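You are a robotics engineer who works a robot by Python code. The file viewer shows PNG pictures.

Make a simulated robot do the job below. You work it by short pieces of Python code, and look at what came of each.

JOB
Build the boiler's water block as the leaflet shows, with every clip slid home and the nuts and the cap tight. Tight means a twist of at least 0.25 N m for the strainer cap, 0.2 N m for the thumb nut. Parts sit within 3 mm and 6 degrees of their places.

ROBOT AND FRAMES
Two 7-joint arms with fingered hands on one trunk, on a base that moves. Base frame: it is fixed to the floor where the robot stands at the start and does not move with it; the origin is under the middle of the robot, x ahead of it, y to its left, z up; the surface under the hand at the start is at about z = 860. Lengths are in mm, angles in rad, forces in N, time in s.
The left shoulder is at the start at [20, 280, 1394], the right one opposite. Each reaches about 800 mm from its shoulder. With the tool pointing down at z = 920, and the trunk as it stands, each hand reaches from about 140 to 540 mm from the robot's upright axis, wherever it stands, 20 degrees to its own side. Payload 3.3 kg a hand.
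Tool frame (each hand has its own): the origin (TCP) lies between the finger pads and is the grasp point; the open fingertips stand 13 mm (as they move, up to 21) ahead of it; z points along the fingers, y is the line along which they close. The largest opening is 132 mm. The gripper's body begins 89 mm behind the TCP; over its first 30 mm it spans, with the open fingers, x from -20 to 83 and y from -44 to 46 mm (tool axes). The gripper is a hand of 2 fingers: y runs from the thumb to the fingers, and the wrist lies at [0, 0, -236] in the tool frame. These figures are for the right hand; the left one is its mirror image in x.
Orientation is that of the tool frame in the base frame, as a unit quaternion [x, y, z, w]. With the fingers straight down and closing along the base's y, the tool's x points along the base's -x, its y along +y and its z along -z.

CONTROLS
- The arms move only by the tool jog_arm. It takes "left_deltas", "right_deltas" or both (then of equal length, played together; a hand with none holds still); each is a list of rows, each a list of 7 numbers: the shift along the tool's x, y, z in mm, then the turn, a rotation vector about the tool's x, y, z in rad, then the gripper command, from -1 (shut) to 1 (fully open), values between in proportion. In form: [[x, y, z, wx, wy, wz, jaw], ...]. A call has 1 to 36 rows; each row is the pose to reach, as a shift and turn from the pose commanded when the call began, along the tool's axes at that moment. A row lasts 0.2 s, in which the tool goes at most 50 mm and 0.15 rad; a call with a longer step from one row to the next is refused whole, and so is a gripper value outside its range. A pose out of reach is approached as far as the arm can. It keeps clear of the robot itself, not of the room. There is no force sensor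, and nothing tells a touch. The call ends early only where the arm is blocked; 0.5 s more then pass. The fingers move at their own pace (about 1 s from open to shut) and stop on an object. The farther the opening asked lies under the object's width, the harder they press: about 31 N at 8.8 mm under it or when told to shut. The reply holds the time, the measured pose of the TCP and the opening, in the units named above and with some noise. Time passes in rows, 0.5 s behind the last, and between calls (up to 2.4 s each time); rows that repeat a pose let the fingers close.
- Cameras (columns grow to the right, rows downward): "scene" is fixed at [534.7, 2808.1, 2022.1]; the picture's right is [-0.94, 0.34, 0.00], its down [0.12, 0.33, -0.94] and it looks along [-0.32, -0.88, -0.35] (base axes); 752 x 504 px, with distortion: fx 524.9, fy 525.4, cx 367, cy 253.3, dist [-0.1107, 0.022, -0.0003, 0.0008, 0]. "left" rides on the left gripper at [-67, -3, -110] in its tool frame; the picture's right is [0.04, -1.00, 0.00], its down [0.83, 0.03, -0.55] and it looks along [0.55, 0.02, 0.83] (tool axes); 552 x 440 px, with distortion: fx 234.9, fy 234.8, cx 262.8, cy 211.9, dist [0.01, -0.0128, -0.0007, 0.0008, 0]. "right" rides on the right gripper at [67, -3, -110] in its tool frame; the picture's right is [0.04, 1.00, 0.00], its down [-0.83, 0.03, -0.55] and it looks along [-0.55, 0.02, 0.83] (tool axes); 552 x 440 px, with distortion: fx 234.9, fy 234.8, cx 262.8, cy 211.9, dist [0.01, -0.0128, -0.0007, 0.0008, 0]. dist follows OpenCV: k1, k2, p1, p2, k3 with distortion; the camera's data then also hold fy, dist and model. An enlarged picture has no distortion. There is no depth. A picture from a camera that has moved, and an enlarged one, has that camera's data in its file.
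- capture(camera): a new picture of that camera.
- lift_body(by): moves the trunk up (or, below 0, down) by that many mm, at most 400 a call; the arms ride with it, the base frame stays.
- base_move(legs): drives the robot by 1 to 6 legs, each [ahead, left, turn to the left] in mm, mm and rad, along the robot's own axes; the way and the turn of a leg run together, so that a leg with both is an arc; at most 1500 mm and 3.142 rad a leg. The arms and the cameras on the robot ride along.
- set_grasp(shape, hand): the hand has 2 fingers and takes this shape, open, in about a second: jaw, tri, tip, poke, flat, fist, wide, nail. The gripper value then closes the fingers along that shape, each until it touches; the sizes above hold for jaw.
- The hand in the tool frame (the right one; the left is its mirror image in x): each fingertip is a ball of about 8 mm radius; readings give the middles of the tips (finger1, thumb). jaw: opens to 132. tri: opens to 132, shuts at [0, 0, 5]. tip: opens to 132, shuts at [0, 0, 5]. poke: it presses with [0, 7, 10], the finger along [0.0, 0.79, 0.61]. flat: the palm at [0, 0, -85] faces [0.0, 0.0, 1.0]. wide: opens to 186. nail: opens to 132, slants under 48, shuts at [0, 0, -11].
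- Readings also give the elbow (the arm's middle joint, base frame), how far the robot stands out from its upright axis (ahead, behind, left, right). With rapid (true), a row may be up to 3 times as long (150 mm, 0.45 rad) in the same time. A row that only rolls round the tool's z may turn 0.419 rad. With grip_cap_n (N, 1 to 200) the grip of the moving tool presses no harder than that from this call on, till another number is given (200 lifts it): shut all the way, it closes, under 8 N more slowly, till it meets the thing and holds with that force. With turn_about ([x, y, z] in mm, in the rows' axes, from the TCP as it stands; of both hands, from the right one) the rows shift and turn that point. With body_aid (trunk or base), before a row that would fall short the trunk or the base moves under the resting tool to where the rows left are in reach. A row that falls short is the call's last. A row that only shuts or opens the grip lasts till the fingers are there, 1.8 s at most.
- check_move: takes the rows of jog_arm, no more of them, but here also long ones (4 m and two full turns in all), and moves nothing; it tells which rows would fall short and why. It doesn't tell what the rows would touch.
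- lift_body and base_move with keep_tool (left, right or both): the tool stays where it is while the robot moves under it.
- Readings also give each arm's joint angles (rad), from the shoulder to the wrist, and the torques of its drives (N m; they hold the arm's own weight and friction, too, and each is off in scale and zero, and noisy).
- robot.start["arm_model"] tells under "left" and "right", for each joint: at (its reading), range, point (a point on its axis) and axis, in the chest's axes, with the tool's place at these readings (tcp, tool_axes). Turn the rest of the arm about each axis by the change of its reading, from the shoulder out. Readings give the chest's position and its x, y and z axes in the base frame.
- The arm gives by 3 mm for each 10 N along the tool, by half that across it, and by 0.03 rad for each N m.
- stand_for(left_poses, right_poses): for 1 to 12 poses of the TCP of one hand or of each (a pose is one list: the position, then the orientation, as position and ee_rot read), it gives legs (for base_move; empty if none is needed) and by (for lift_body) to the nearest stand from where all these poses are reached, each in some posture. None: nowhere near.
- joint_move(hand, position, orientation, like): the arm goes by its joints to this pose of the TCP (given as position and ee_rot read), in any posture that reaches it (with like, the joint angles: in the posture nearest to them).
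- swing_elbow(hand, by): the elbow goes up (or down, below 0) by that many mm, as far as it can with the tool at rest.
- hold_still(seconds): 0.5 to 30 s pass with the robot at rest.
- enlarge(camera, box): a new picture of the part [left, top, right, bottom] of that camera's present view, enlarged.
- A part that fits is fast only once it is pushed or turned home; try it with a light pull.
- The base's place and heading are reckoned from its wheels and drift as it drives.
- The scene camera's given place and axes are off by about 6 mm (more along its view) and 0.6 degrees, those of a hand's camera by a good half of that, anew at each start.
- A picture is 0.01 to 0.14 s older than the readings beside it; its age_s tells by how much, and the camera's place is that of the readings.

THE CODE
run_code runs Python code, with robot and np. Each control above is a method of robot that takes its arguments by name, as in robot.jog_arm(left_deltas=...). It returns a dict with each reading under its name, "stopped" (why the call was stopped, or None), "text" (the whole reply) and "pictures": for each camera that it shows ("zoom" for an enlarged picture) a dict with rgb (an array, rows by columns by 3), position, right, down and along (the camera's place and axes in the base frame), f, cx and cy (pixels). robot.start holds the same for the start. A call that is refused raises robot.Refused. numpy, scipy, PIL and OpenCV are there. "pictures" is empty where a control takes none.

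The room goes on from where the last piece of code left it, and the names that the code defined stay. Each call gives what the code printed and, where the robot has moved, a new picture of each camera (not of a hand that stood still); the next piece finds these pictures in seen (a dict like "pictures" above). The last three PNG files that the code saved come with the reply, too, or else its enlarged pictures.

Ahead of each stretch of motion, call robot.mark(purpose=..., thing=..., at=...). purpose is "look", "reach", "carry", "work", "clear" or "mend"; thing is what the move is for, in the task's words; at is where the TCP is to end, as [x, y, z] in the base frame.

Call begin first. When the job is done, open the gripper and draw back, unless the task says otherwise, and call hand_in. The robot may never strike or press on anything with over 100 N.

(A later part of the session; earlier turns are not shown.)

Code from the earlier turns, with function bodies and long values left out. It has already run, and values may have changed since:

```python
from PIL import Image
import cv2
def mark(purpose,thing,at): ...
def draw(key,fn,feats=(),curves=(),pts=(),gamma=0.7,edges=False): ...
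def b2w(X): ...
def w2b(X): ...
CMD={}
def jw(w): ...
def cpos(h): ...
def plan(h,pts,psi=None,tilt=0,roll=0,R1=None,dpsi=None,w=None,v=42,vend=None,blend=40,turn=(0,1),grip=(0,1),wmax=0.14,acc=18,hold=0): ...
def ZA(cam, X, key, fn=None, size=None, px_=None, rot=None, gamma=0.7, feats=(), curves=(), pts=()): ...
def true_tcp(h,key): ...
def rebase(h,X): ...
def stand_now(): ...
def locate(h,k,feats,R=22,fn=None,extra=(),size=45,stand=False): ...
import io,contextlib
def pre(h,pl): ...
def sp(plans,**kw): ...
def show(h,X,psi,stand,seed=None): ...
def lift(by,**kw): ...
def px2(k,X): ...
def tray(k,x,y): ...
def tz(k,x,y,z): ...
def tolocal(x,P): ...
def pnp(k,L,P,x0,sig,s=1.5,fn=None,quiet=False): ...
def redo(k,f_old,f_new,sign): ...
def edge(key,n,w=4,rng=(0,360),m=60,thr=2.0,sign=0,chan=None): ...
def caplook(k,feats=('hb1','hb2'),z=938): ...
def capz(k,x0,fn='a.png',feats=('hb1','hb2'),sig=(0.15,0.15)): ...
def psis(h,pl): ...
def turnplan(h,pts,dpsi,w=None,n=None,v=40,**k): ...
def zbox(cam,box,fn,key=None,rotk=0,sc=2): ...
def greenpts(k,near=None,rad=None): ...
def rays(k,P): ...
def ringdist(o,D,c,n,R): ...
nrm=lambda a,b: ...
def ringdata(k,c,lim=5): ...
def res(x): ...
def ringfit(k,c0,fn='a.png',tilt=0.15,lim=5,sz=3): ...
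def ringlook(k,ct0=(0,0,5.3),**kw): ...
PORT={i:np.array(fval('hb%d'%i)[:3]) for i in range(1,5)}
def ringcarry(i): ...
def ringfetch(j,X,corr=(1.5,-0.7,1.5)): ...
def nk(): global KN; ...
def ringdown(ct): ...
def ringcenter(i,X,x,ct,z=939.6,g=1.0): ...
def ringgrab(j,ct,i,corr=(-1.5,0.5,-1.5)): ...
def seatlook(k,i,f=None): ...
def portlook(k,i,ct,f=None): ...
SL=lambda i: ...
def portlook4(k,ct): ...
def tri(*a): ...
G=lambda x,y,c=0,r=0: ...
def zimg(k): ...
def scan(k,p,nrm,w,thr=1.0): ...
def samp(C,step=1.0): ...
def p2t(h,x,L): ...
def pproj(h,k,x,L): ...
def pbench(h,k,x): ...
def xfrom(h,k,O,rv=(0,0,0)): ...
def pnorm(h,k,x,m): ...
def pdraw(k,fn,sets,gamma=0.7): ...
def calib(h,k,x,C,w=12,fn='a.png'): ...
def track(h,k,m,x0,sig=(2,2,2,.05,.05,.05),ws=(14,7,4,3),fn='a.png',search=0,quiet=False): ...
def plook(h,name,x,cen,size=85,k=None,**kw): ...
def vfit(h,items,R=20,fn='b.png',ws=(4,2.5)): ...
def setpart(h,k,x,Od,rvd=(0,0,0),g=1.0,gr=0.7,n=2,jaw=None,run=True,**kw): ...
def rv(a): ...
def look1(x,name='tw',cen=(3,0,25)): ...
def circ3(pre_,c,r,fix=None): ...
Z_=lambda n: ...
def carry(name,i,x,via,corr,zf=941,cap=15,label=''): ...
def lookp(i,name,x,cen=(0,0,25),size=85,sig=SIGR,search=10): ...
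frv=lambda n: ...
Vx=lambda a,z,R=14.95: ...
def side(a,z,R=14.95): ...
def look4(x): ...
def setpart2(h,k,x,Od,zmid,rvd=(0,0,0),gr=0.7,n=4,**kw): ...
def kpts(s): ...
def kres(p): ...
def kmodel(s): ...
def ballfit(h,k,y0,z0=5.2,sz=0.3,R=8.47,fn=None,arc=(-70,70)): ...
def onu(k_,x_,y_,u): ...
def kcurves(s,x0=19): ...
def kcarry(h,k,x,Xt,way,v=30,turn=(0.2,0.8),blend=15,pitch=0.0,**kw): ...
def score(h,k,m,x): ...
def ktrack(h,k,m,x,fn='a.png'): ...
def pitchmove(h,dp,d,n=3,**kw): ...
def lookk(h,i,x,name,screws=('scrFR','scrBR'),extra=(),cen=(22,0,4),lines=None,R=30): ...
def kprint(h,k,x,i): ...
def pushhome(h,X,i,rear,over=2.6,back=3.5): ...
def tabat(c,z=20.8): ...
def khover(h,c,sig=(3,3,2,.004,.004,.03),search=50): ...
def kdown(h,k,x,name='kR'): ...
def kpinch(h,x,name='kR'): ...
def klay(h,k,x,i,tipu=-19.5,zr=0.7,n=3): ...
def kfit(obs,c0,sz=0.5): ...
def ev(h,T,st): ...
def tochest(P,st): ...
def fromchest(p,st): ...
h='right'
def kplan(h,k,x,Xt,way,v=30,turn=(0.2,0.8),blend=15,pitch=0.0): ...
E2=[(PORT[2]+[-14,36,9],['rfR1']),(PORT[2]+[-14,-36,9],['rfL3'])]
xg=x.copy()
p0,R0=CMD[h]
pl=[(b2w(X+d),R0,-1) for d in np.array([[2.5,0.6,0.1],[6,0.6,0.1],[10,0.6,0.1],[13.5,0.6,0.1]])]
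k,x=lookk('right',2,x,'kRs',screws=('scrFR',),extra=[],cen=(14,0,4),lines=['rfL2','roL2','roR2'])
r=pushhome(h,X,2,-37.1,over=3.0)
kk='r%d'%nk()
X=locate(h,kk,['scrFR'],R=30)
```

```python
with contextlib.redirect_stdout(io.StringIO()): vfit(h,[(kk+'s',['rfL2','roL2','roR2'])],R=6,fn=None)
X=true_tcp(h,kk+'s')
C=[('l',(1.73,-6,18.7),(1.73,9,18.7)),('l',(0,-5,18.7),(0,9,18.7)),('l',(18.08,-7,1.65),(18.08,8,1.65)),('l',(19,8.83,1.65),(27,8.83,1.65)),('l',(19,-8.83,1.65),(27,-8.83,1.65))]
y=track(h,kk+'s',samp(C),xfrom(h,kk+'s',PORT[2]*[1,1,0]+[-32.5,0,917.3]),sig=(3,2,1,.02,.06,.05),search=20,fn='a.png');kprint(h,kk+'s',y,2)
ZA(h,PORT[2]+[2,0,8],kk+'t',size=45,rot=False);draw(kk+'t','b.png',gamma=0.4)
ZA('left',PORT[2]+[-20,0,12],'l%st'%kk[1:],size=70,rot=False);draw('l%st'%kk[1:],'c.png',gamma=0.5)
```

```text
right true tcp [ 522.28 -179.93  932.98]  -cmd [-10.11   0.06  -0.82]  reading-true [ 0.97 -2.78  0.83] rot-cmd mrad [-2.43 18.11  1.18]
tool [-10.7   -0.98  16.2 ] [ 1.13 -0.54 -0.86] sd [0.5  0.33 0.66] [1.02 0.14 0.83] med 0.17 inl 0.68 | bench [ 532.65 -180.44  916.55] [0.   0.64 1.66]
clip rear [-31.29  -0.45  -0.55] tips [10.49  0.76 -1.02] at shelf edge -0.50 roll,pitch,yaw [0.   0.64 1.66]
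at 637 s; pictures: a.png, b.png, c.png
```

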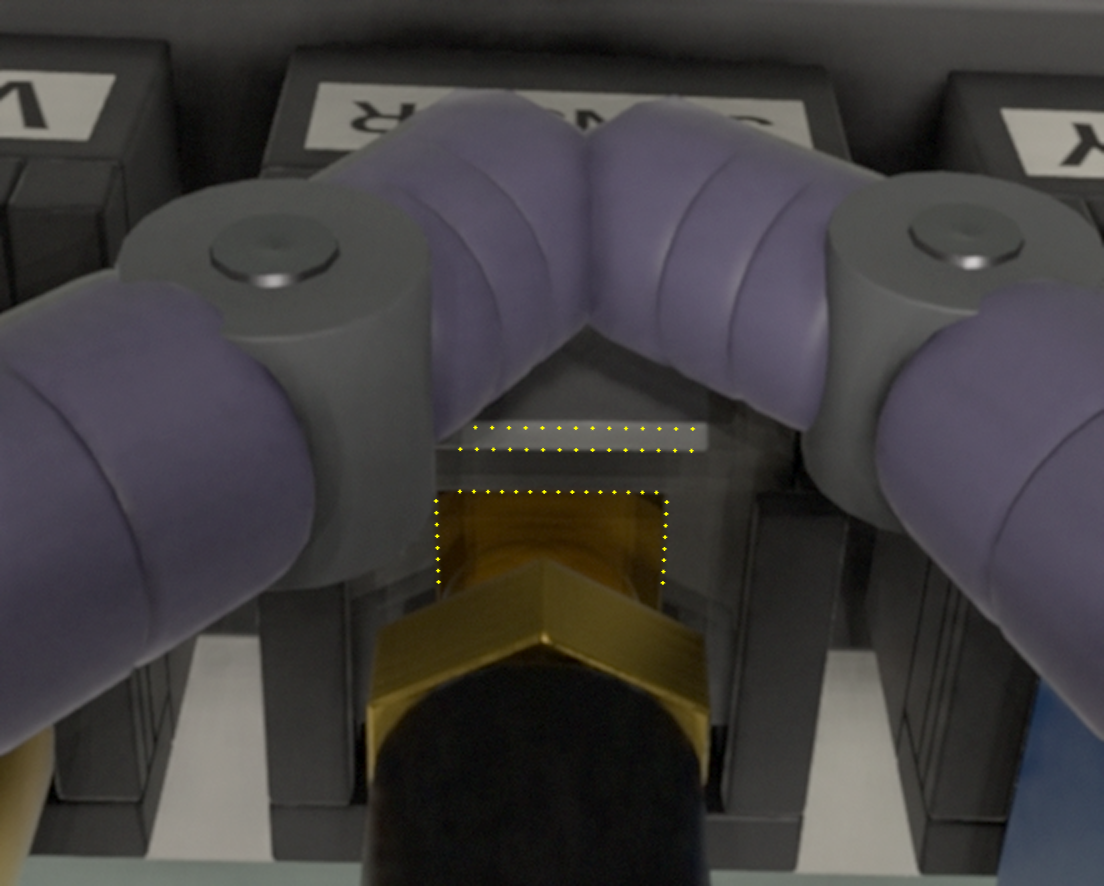

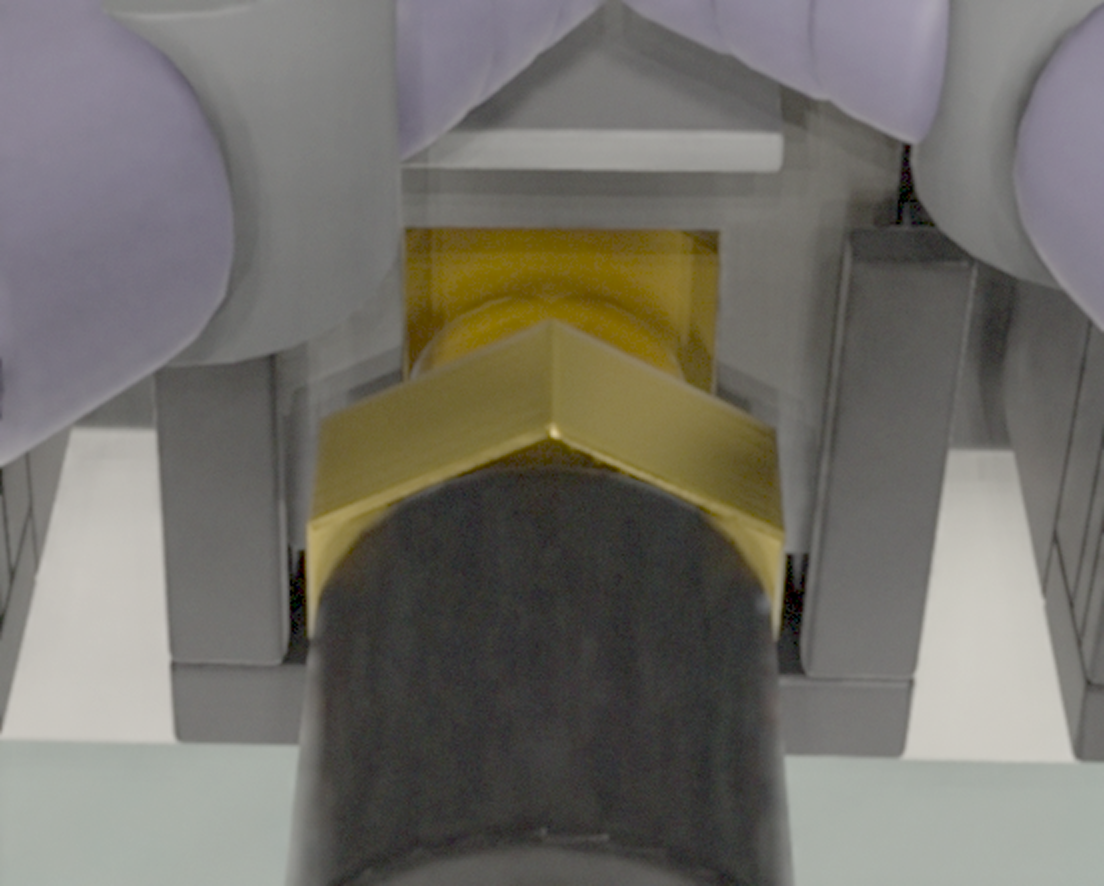

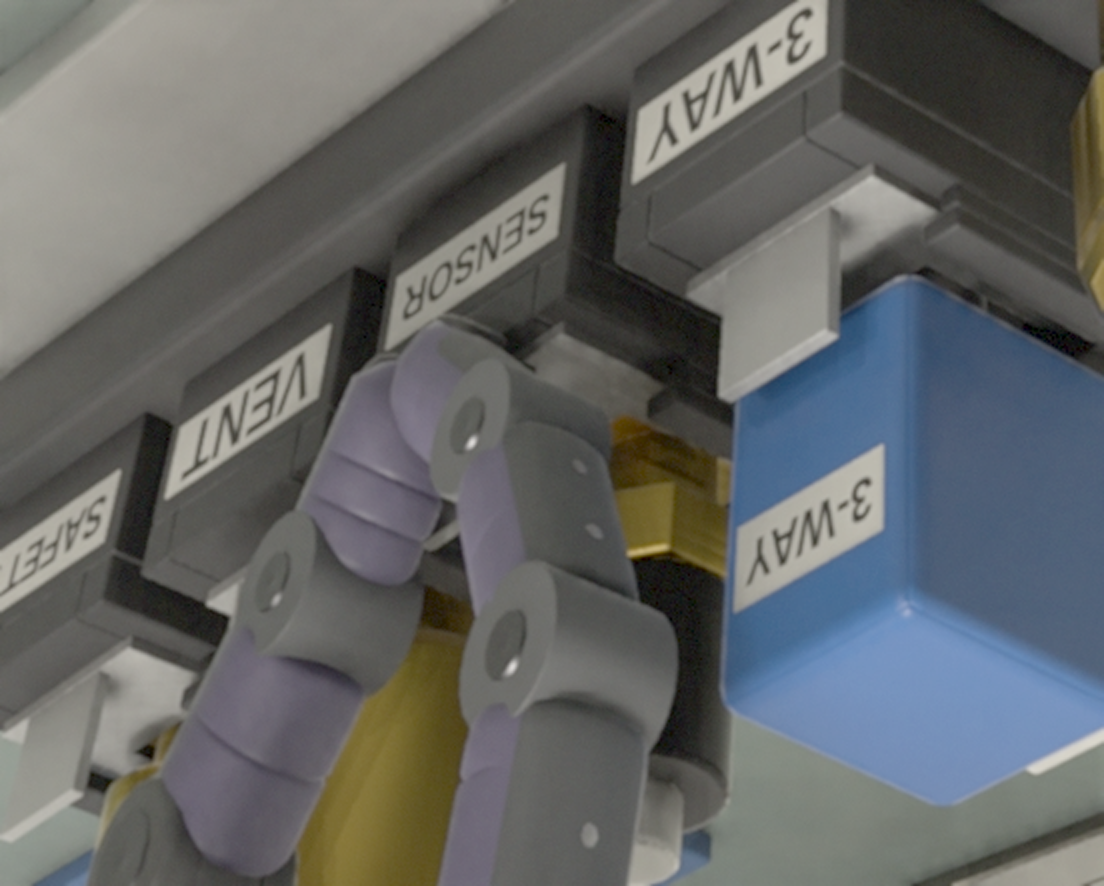

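```python
mark('mend','clip of port 2 (pressure sensor): fingertips caught the shelf edge',[520,PORT[2][1],936])
print(cpos(h));R0=CMD[h][1];v2=PORT[2][1]
pl=[(b2w(np.array(P,float)),R0,jw(1)) for P in([524,v2,933.8],[519.5,v2,934.5],[519.5,v2,936.6])]
r=sp({h:pl},grip_cap_n=15);print(r['stopped'])
kk='r%d'%nk()
with contextlib.redirect_stdout(io.StringIO()): locate(h,kk,['scrFR'],R=30)
ZA(h,PORT[2]+[-20,0,12],kk+'s',size=80,rot=False)
with contextlib.redirect_stdout(io.StringIO()): vfit(h,[(kk+'s',['rfL2','roL2','roR2'])],R=10,fn=None)
X=true_tcp(h,kk+'s');draw(kk+'s','b.png',feats=['rfL2','rfR2','roL2','roR2'],gamma=0.5)
y=track(h,kk+'s',samp(C),xfrom(h,kk+'s',PORT[2]*[1,1,0]+[-31.5,0,917.1]),sig=(3,2,0.5,.02,.03,.05),search=20,fn='a.png');kprint(h,kk+'s',y,2)
```

```text
[ 532.39 -179.99  933.8 ]
right uvz [ 520.32 -180.55  937.91] psi 180.55 lean(mrad) [-6.91 19.2 ] w 0.2 tips [[-0.2, 5.5, 5.0], [0.5, -4.5, 4.0]]
   q [1.59, -0.122, -2.012, 1.702, -1.114, -0.056, 2.466] tau [11.33, -0.02, 3.68, -0.56, -0.13, 0.0, -0.01] elbow [ 646. -320. 1332.] chest z 1337.9 t 637.8
   meas-cmd [ 0.82 -0.56  1.31] rot mrad [-2.4   3.51 -3.17] rows 3
None
right true tcp [ 520.58 -179.28  936.95]  -cmd [1.08 0.71 0.35]  reading-true [-0.25 -1.26  0.96] rot-cmd mrad [-3.46  3.71 -3.6 ]
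tool [-12.11  -1.73  19.81] [ 1.21  0.26 -0.75] sd [0.34 0.3  0.46] [0.98 0.14 0.78] med 0.44 inl 0.65 | bench [ 532.57 -180.53  917.03] [-0.15  0.61  1.28]
clip rear [-31.37  -0.54  -0.07] tips [10.41  0.39 -0.52] at shelf edge -0.02 roll,pitch,yaw [-0.15  0.61  1.28]
at 638 s; pictures: scene, right, b.png, a.png
```

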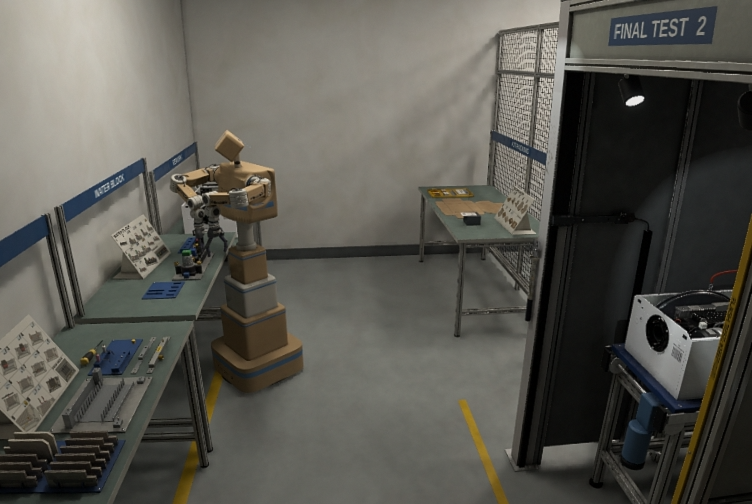

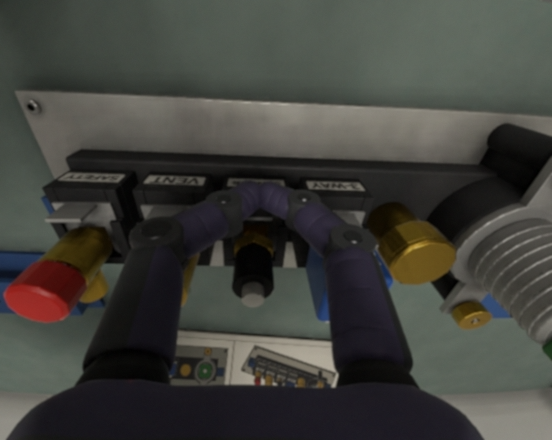

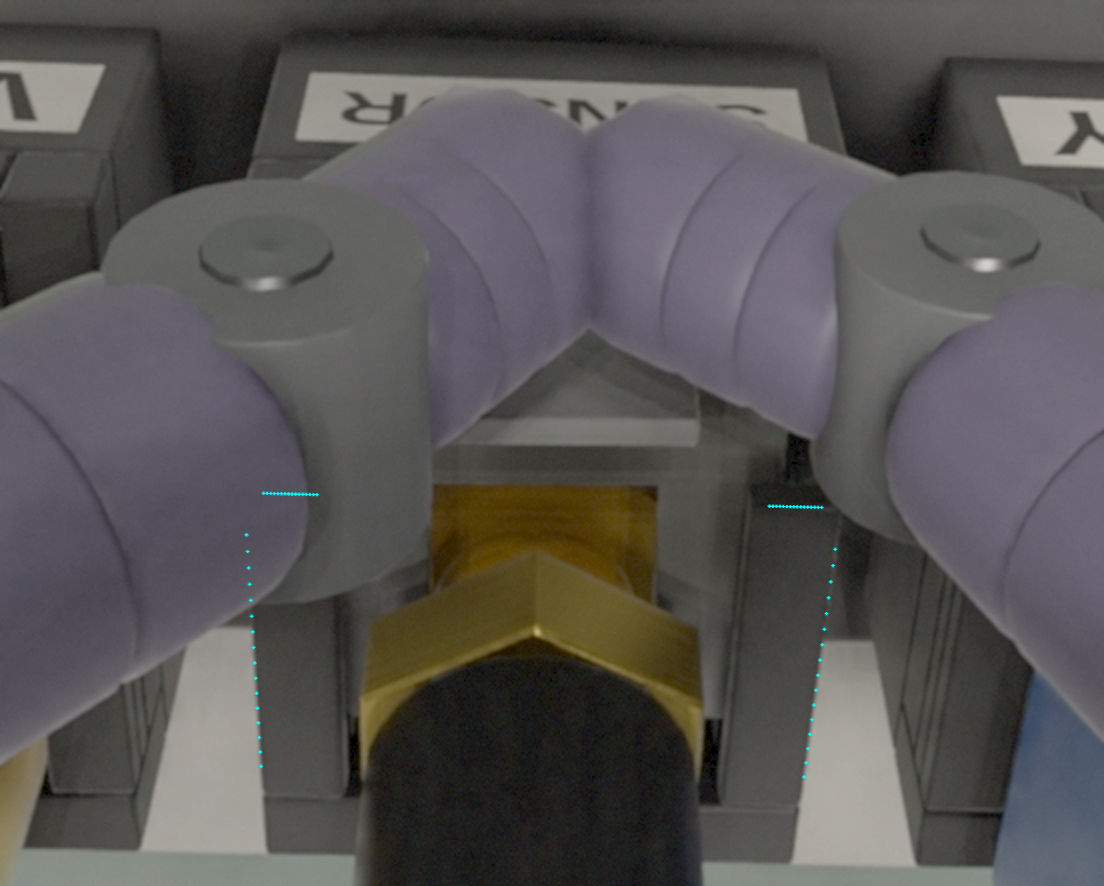

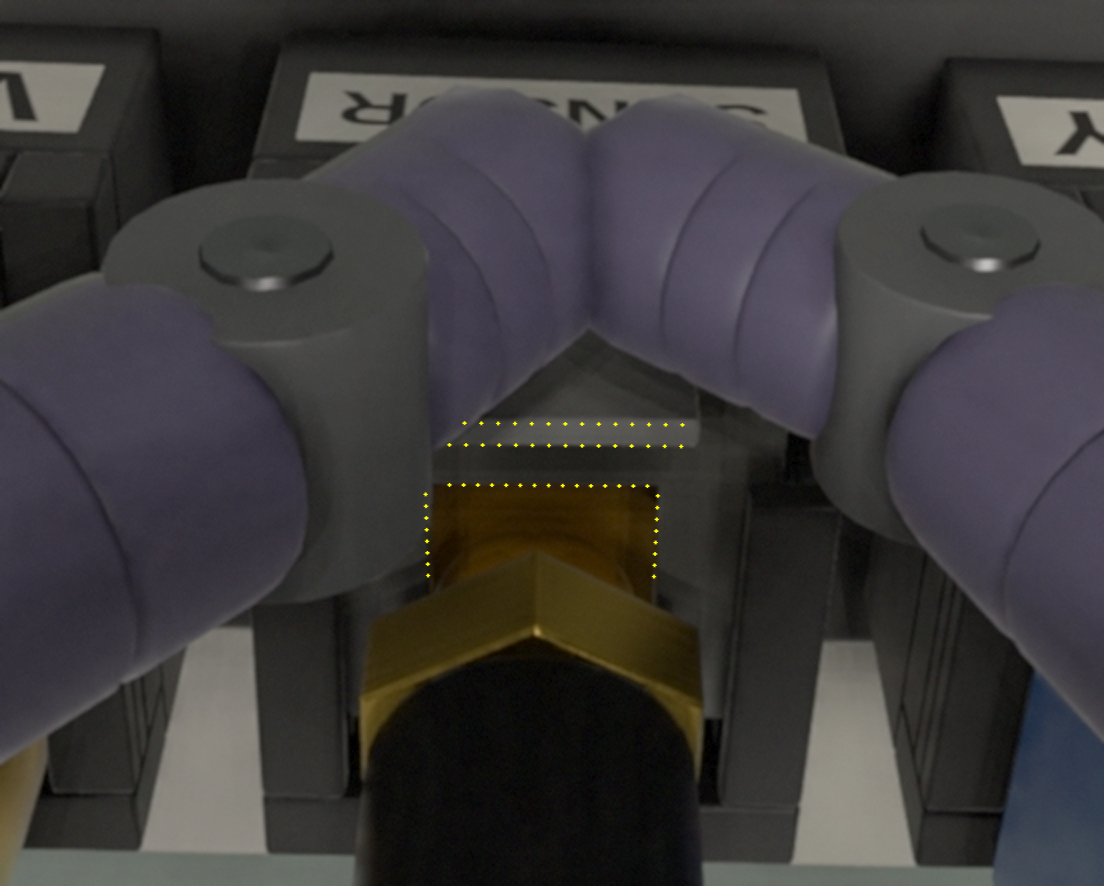

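```python
rebase(h,X);mark('work','clip of port 2 (pressure sensor): push home',[530,v2,936])
pl=[(b2w(np.array([u_,v2-0.3,936.0])),R0,jw(1)) for u_ in(524,527.3,530,532)]
r=sp({h:pl},grip_cap_n=15);print(r['stopped'])
kk='r%d'%nk()
with contextlib.redirect_stdout(io.StringIO()): locate(h,kk,['scrFR'],R=30)
ZA(h,PORT[2]+[-20,0,12],kk+'s',size=80,rot=False)
X=true_tcp(h,kk+'s');draw(kk+'s','b.png',feats=['rfL2','rfR2','roL2','roR2'],gamma=0.5)
```

```text
right uvz [ 530.4  -183.62  935.91] psi 180.68 lean(mrad) [-8.6 16.9] w 0.2 tips [[-0.2, 5.5, 5.0], [0.5, -4.5, 4.0]]
   q [1.592, -0.094, -2.018, 1.698, -1.105, -0.051, 2.433] tau [12.73, 2.69, 2.24, -1.12, -1.49, -0.5, -0.05] elbow [ 656. -324. 1333.] chest z 1337.4 t 639.0
   meas-cmd [-1.6  -3.33 -0.09] rot mrad [-4.69  5.16 -0.89] rows 4
None
right true tcp [ 530.47 -181.06  935.49]  -cmd [-1.53 -0.77 -0.51]  reading-true [-0.07 -2.57  0.42] rot-cmd mrad [-4.23  6.13 -5.47]
at 639 s; pictures: scene, right, b.png
```

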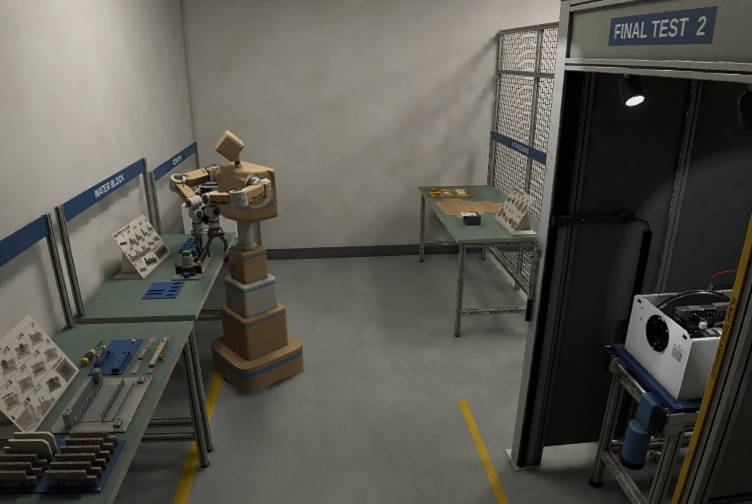

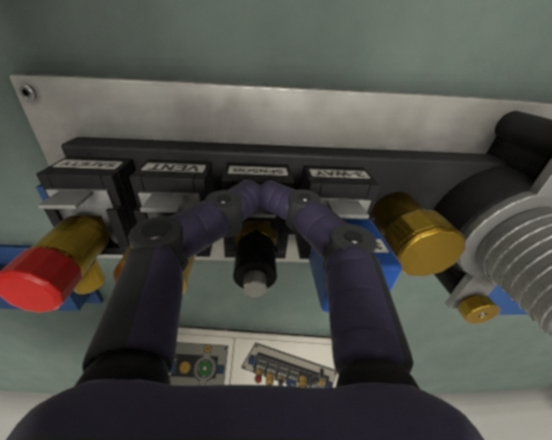

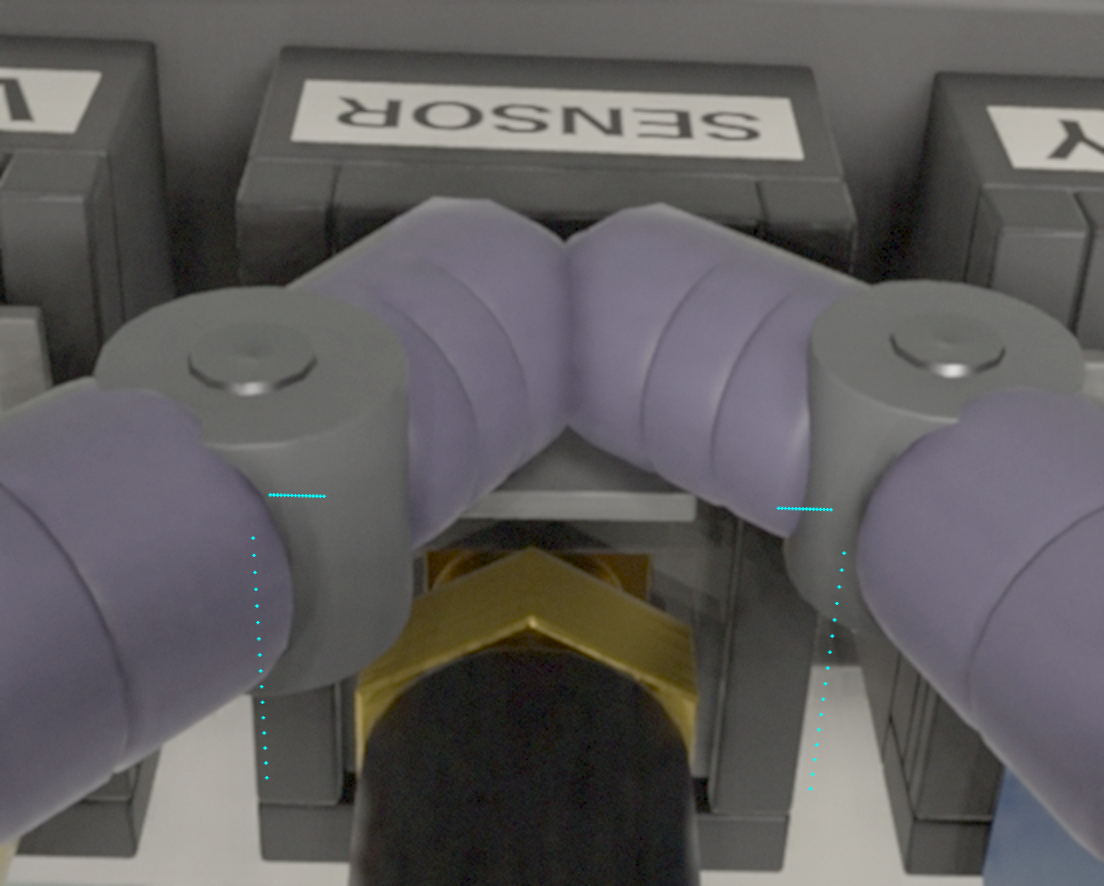

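```python
rebase(h,[531.9,-180.6,935.7])
for Pk,ps in(([450,-205,1005],183),([455,-200,1005],183),([460,-195,1000],181),([465,-195,995],181)):
    pl=plan(h,[[505,-181,940],[478,-188,962],Pk],psi=ps,w=120,v=36,blend=15,turn=(0.4,1),grip=(0.35,1))
    print(Pk,pre(h,pl),show('right',Pk,ps,stand_now()))
```

```text
[450, -205, 1005] (True, array([ 450.76, -206.79, 1000.46])) (215,-4,-332) e0 m0.15 q=[1.7, -0.3, -1.8, 1.9, -1.2, 0.1, 2.8]
[455, -200, 1005] (True, array([ 455.53, -201.73, 1000.46])) (222,-3,-332) e0 m0.16 q=[1.7, -0.2, -1.8, 1.9, -1.2, 0.1, 2.7]
[460, -195, 1000] (True, array([ 460.29, -196.68,  995.47])) (229,-2,-337) e0 m0.16 q=[1.7, -0.2, -1.8, 1.9, -1.2, 0.0, 2.7]
[465, -195, 995] (True, array([ 465.52, -196.7 ,  990.47])) (233,-5,-342) e0 m0.17 q=[1.7, -0.2, -1.9, 1.8, -1.2, 0.0, 2.7]
at 639 s; pictures: scene
```

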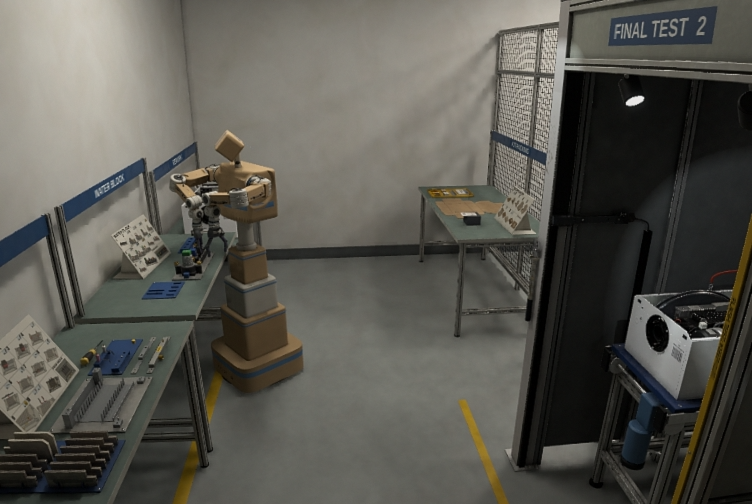

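```python
Pk=[452,-203,1003];mark('clear','clip of port 2 (pressure sensor)',Pk)
pl=plan(h,[[505,-181,940],[478,-188,962],Pk],psi=182,w=125,v=36,blend=15,turn=(0.4,1),grip=(0.35,1));print([np.round(w2b(p[0])).tolist() for p in pl],[round(float(p[2]),2) for p in pl])
r=sp({h:pl},grip_cap_n=15);print(r['stopped'])
kk='r%d'%nk()
ZA(h,[545,-207,925],kk+'all',size=230,rot=False);draw(kk+'all','a.png',gamma=0.55)
```

```text
[[525.0, -181.0, 937.0], [506.0, -182.0, 942.0], [483.0, -187.0, 959.0], [465.0, -195.0, 982.0], [455.0, -201.0, 998.0], [452.0, -203.0, 1003.0]] [-0.98, -0.98, -0.55, 0.22, 0.72, 0.89]
right uvz [ 452.59 -205.94 1003.56] psi 181.83 lean(mrad) [-5.29 -4.9 ] w 100.0 tips [[-0.3, 59.3, 6.4], [-0.2, -60.6, 5.7]]
   q [1.709, -0.232, -1.824, 1.934, -1.258, 0.023, 2.784] tau [9.77, 0.9, 3.63, -0.56, -0.06, 0.17, -0.1] elbow [ 617. -299. 1372.] chest z 1340.2 t 640.7
   meas-cmd [ 0.59 -2.94  0.56] rot mrad [-4.91  5.28 -3.02] rows 6
None
at 641 s; pictures: scene, right, a.png
```

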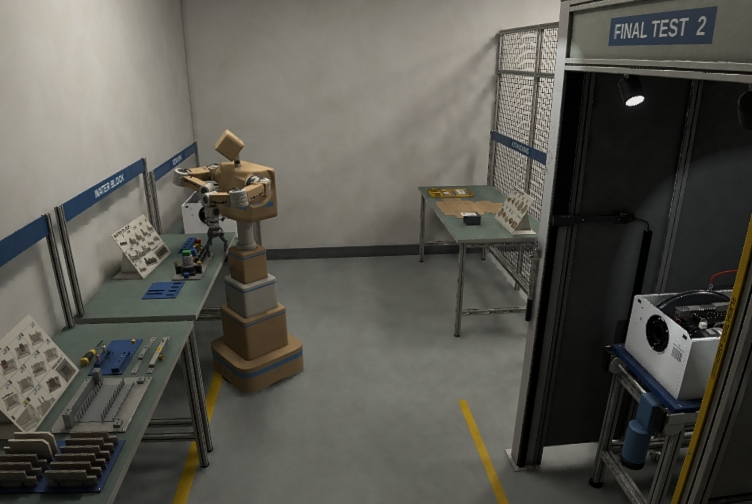

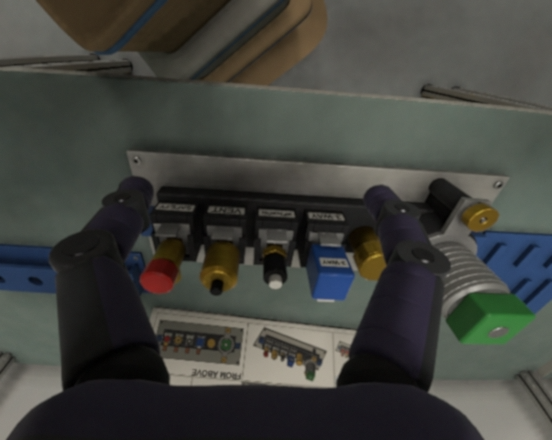

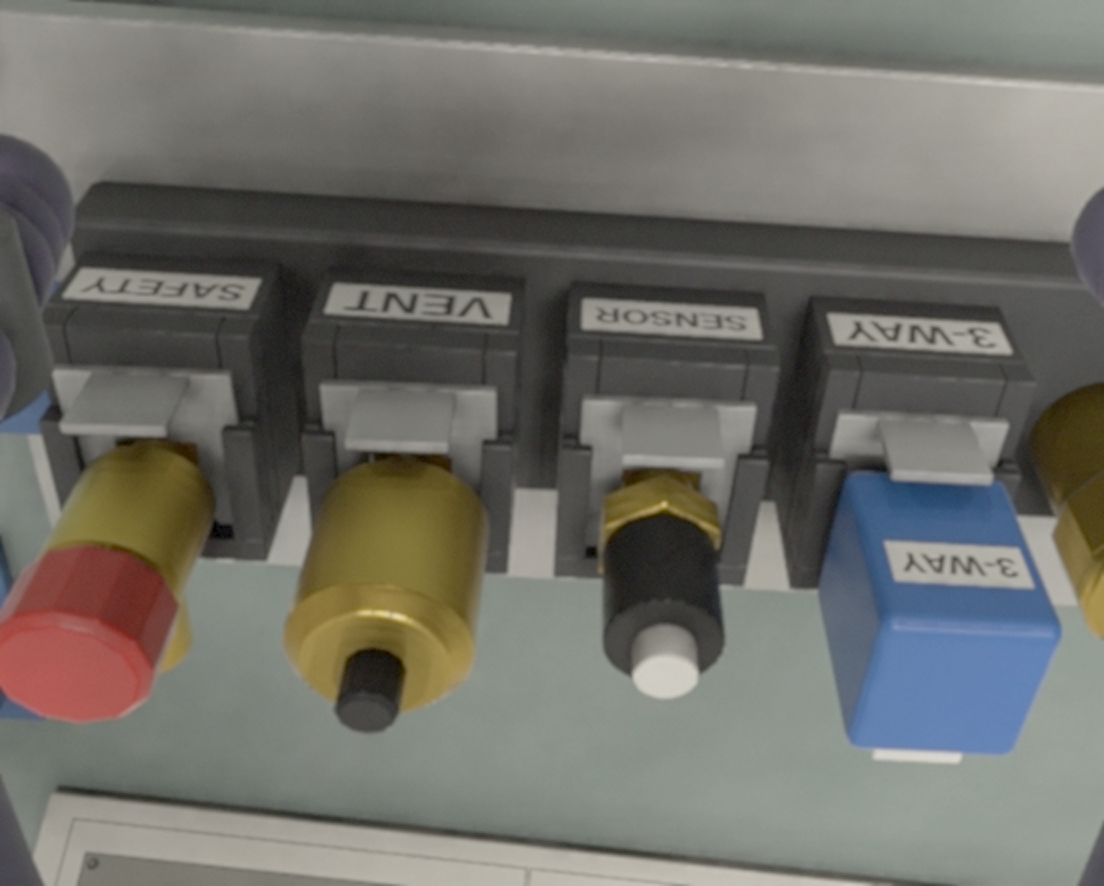

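```python
with contextlib.redirect_stdout(io.StringIO()): locate(h,kk,['scrFR','scrFL'],R=30)
its=[]
for i in(1,2,3,4):
    ZA(h,PORT[i]+[-18,0,10],kk+'c%d'%i,size=62,rot=False)
with contextlib.redirect_stdout(io.StringIO()): vfit(h,[(kk+'c2',['rfL2','rfR2','roL2','roR2']),(kk+'c3',['rfL3','rfR3']),(kk+'c4',['rfL4']),(kk+'c1',['rfR1'])],R=8,fn=None)
X=true_tcp(h,kk+'c2')
C2=[('l',(1.73,-8,18.7),(1.73,8,18.7)),('l',(0,-17,0),(0,17,0)),('l',(1,18.1,1.65),(8,18.1,1.65)),('l',(1,-18.1,1.65),(8,-18.1,1.65))]
ims=[]
for i in(1,2,3,4):
    key=kk+'c%d'%i
    y=track(h,key,samp(C2),xfrom(h,key,PORT[i]*[1,1,0]+[-26.4,0,917.1]),sig=(2,2,0.1,.005,.005,.05),ws=(14,7,4,3),fn=None,quiet=True);print(i,end=' ');kprint(h,key,y,i)
    ims.append(cv2.resize(pdraw(key,'t.png',[(pproj(h,key,y,samp(C2)['P']),(255,255,0))],gamma=0.5),(690,554)))
import os;os.remove('t.png')
Image.fromarray(np.vstack([np.hstack(ims[:2]),np.hstack(ims[2:])])).save('a.png')
zbox('right',[150,300,270,396],'b.png',rotk=2)
zbox('scene',[172,240,212,284],'c.png',sc=2)
```

```text
right true tcp [ 452.79 -202.96 1003.25]  -cmd [0.79 0.04 0.25]  reading-true [-0.2  -2.98  0.31] rot-cmd mrad [-3.93  6.67 -1.09]
1 clip rear [-25.55  -0.04  -0.01] tips [16.25 -0.07 -0.02] at shelf edge -0.01 roll,pitch,yaw [-0.12  0.   -0.04]
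2 clip rear [-25.81   0.11  -0.02] tips [15.98  0.65 -0.05] at shelf edge -0.01 roll,pitch,yaw [-0.05  0.04  0.74]
3 clip rear [-25.86  -0.26  -0.02] tips [15.93  0.63 -0.03] at shelf edge -0.02 roll,pitch,yaw [0.08 0.01 1.22]
4 clip rear [-25.98  -0.82  -0.01] tips [15.8   0.54 -0.04] at shelf edge -0.01 roll,pitch,yaw [0.2  0.03 1.85]
at 641 s; pictures: a.png, b.png, c.png
```

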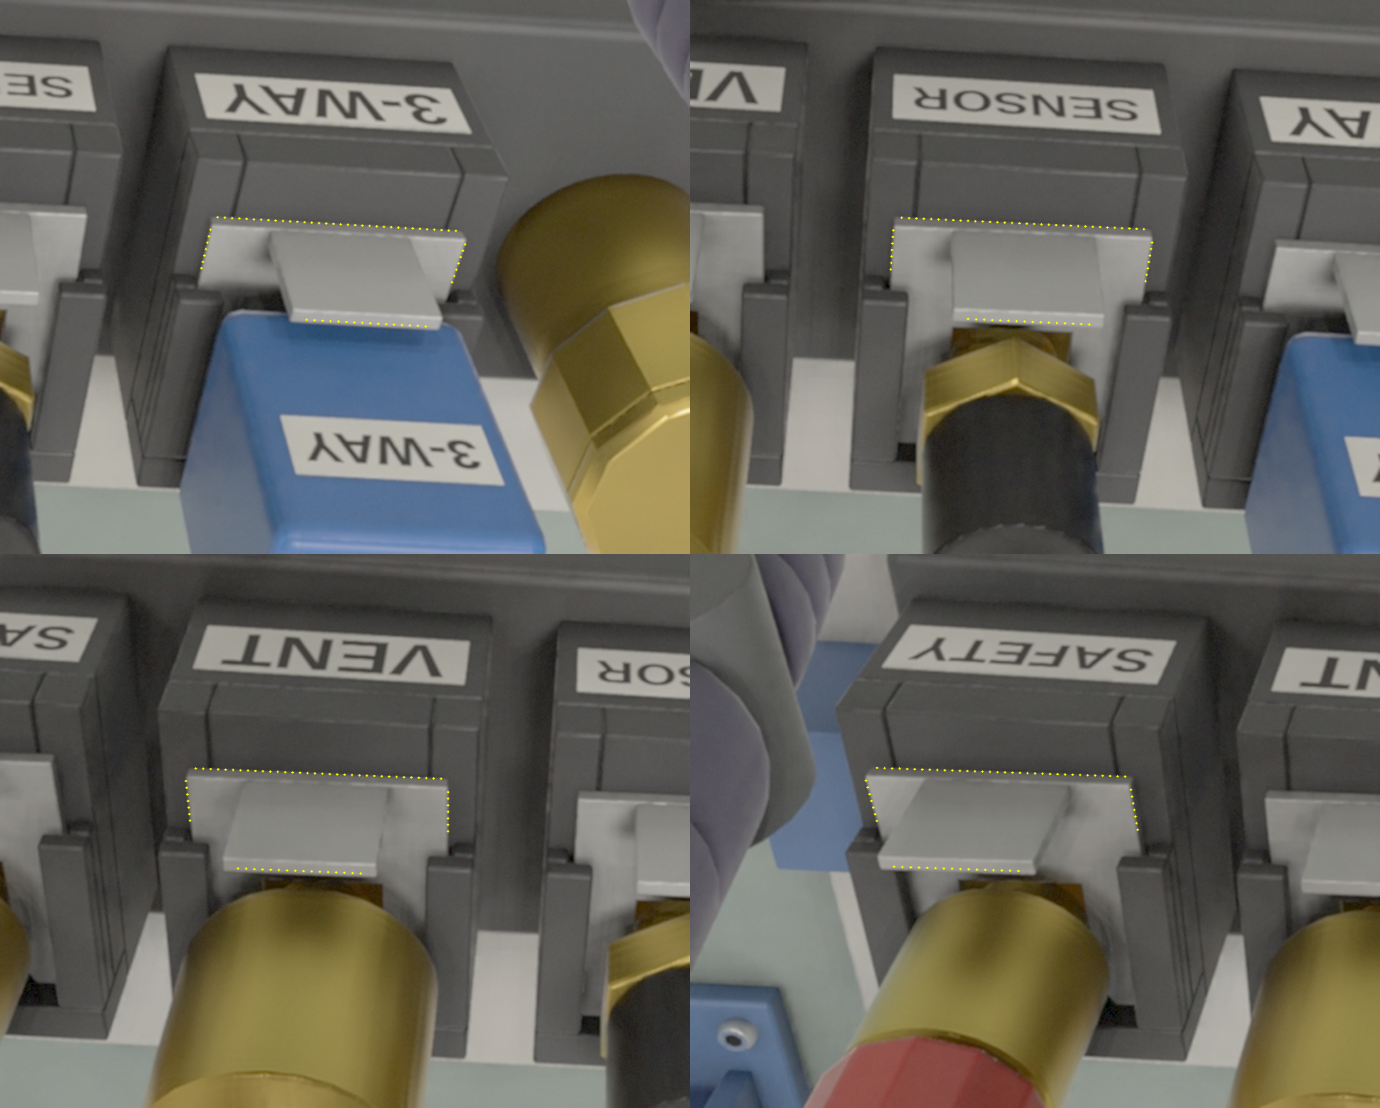

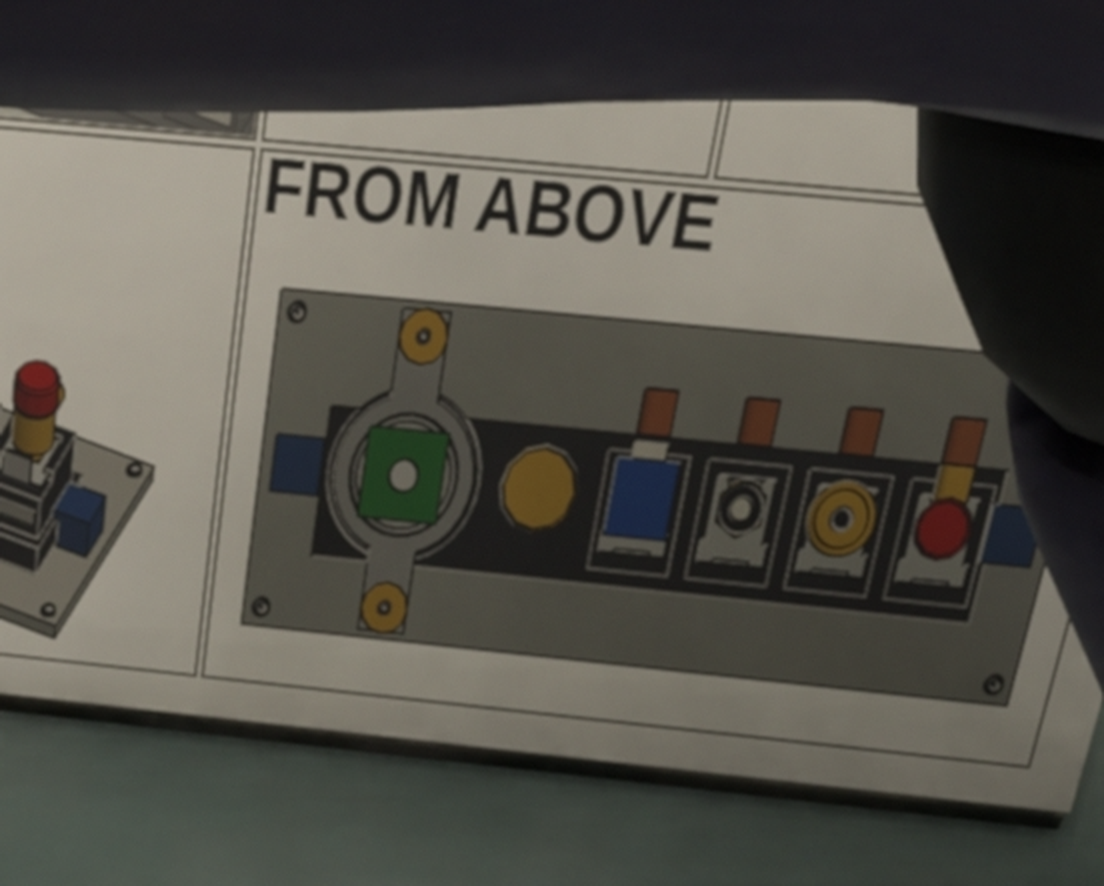

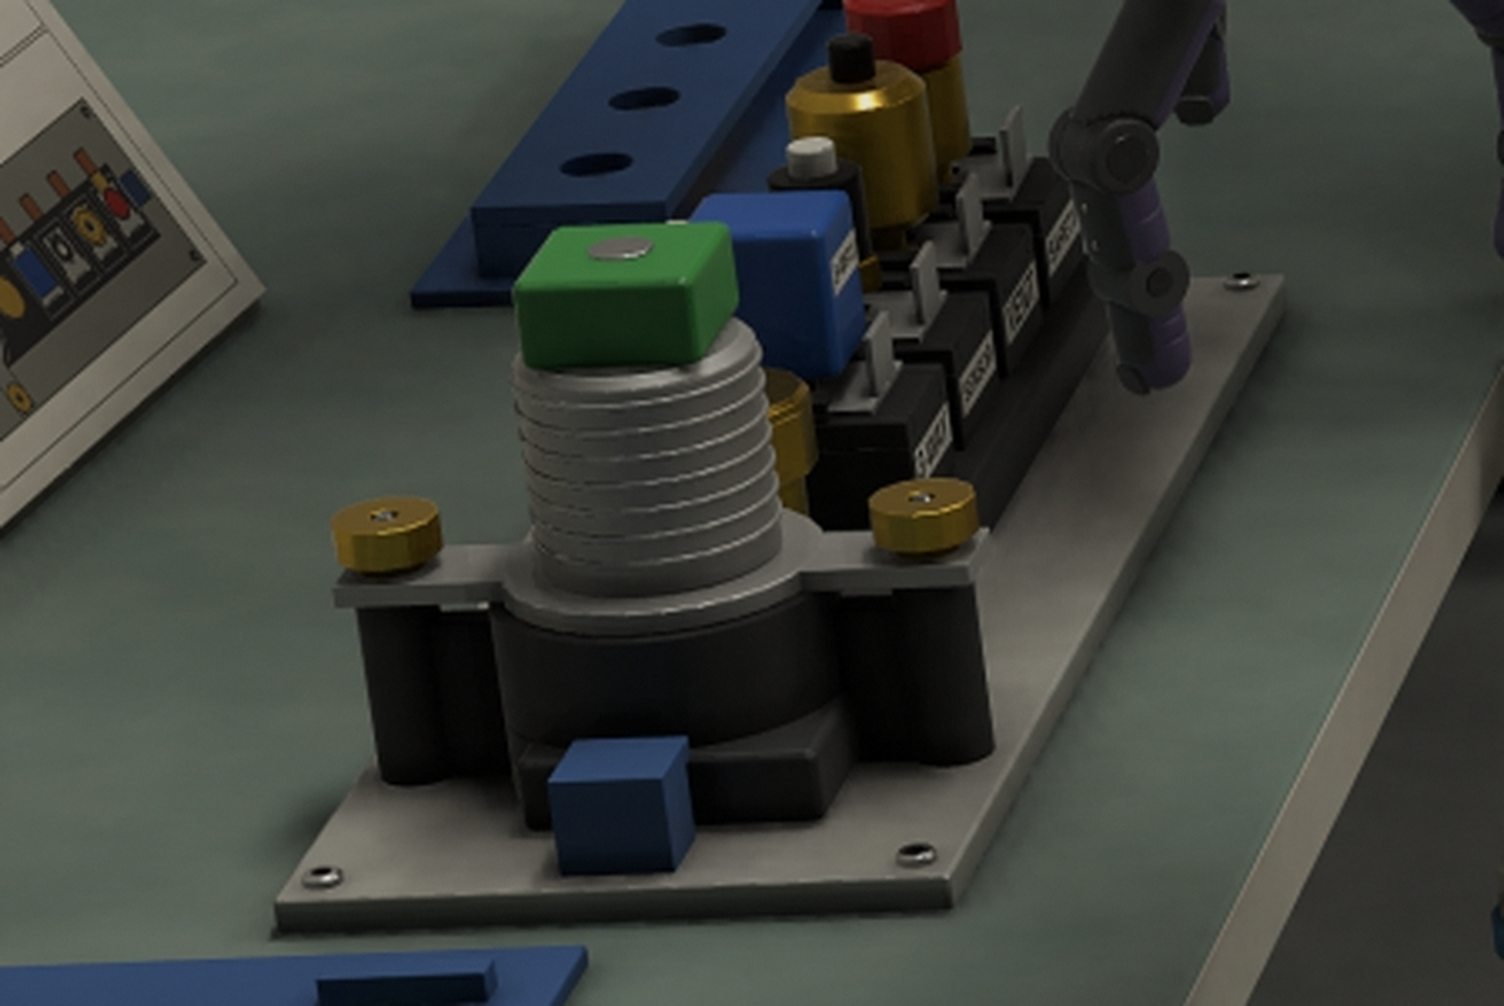

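```python
kl='l%d'%nk()
with contextlib.redirect_stdout(io.StringIO()): locate('left',kl,['scrFL'],R=40)
pts=[[PORT[i][0],PORT[i][1],z] for i in(1,2,3,4) for z in range(930,986,5)]
ZA('right',[564,-260,960],kk+'f1',size=110,rot=False);ZA('right',[564,-153,955],kk+'f2',size=110,rot=False)
ZA('left',[564,-170,955],kl+'f',size=130,rot=False)
draw(kk+'f1','a.png',pts=pts,gamma=0.6);draw(kk+'f2','b.png',pts=pts,gamma=0.6);draw(kl+'f','c.png',pts=pts,gamma=0.6)
```

```text
at 641 s; pictures: a.png, b.png, c.png
```

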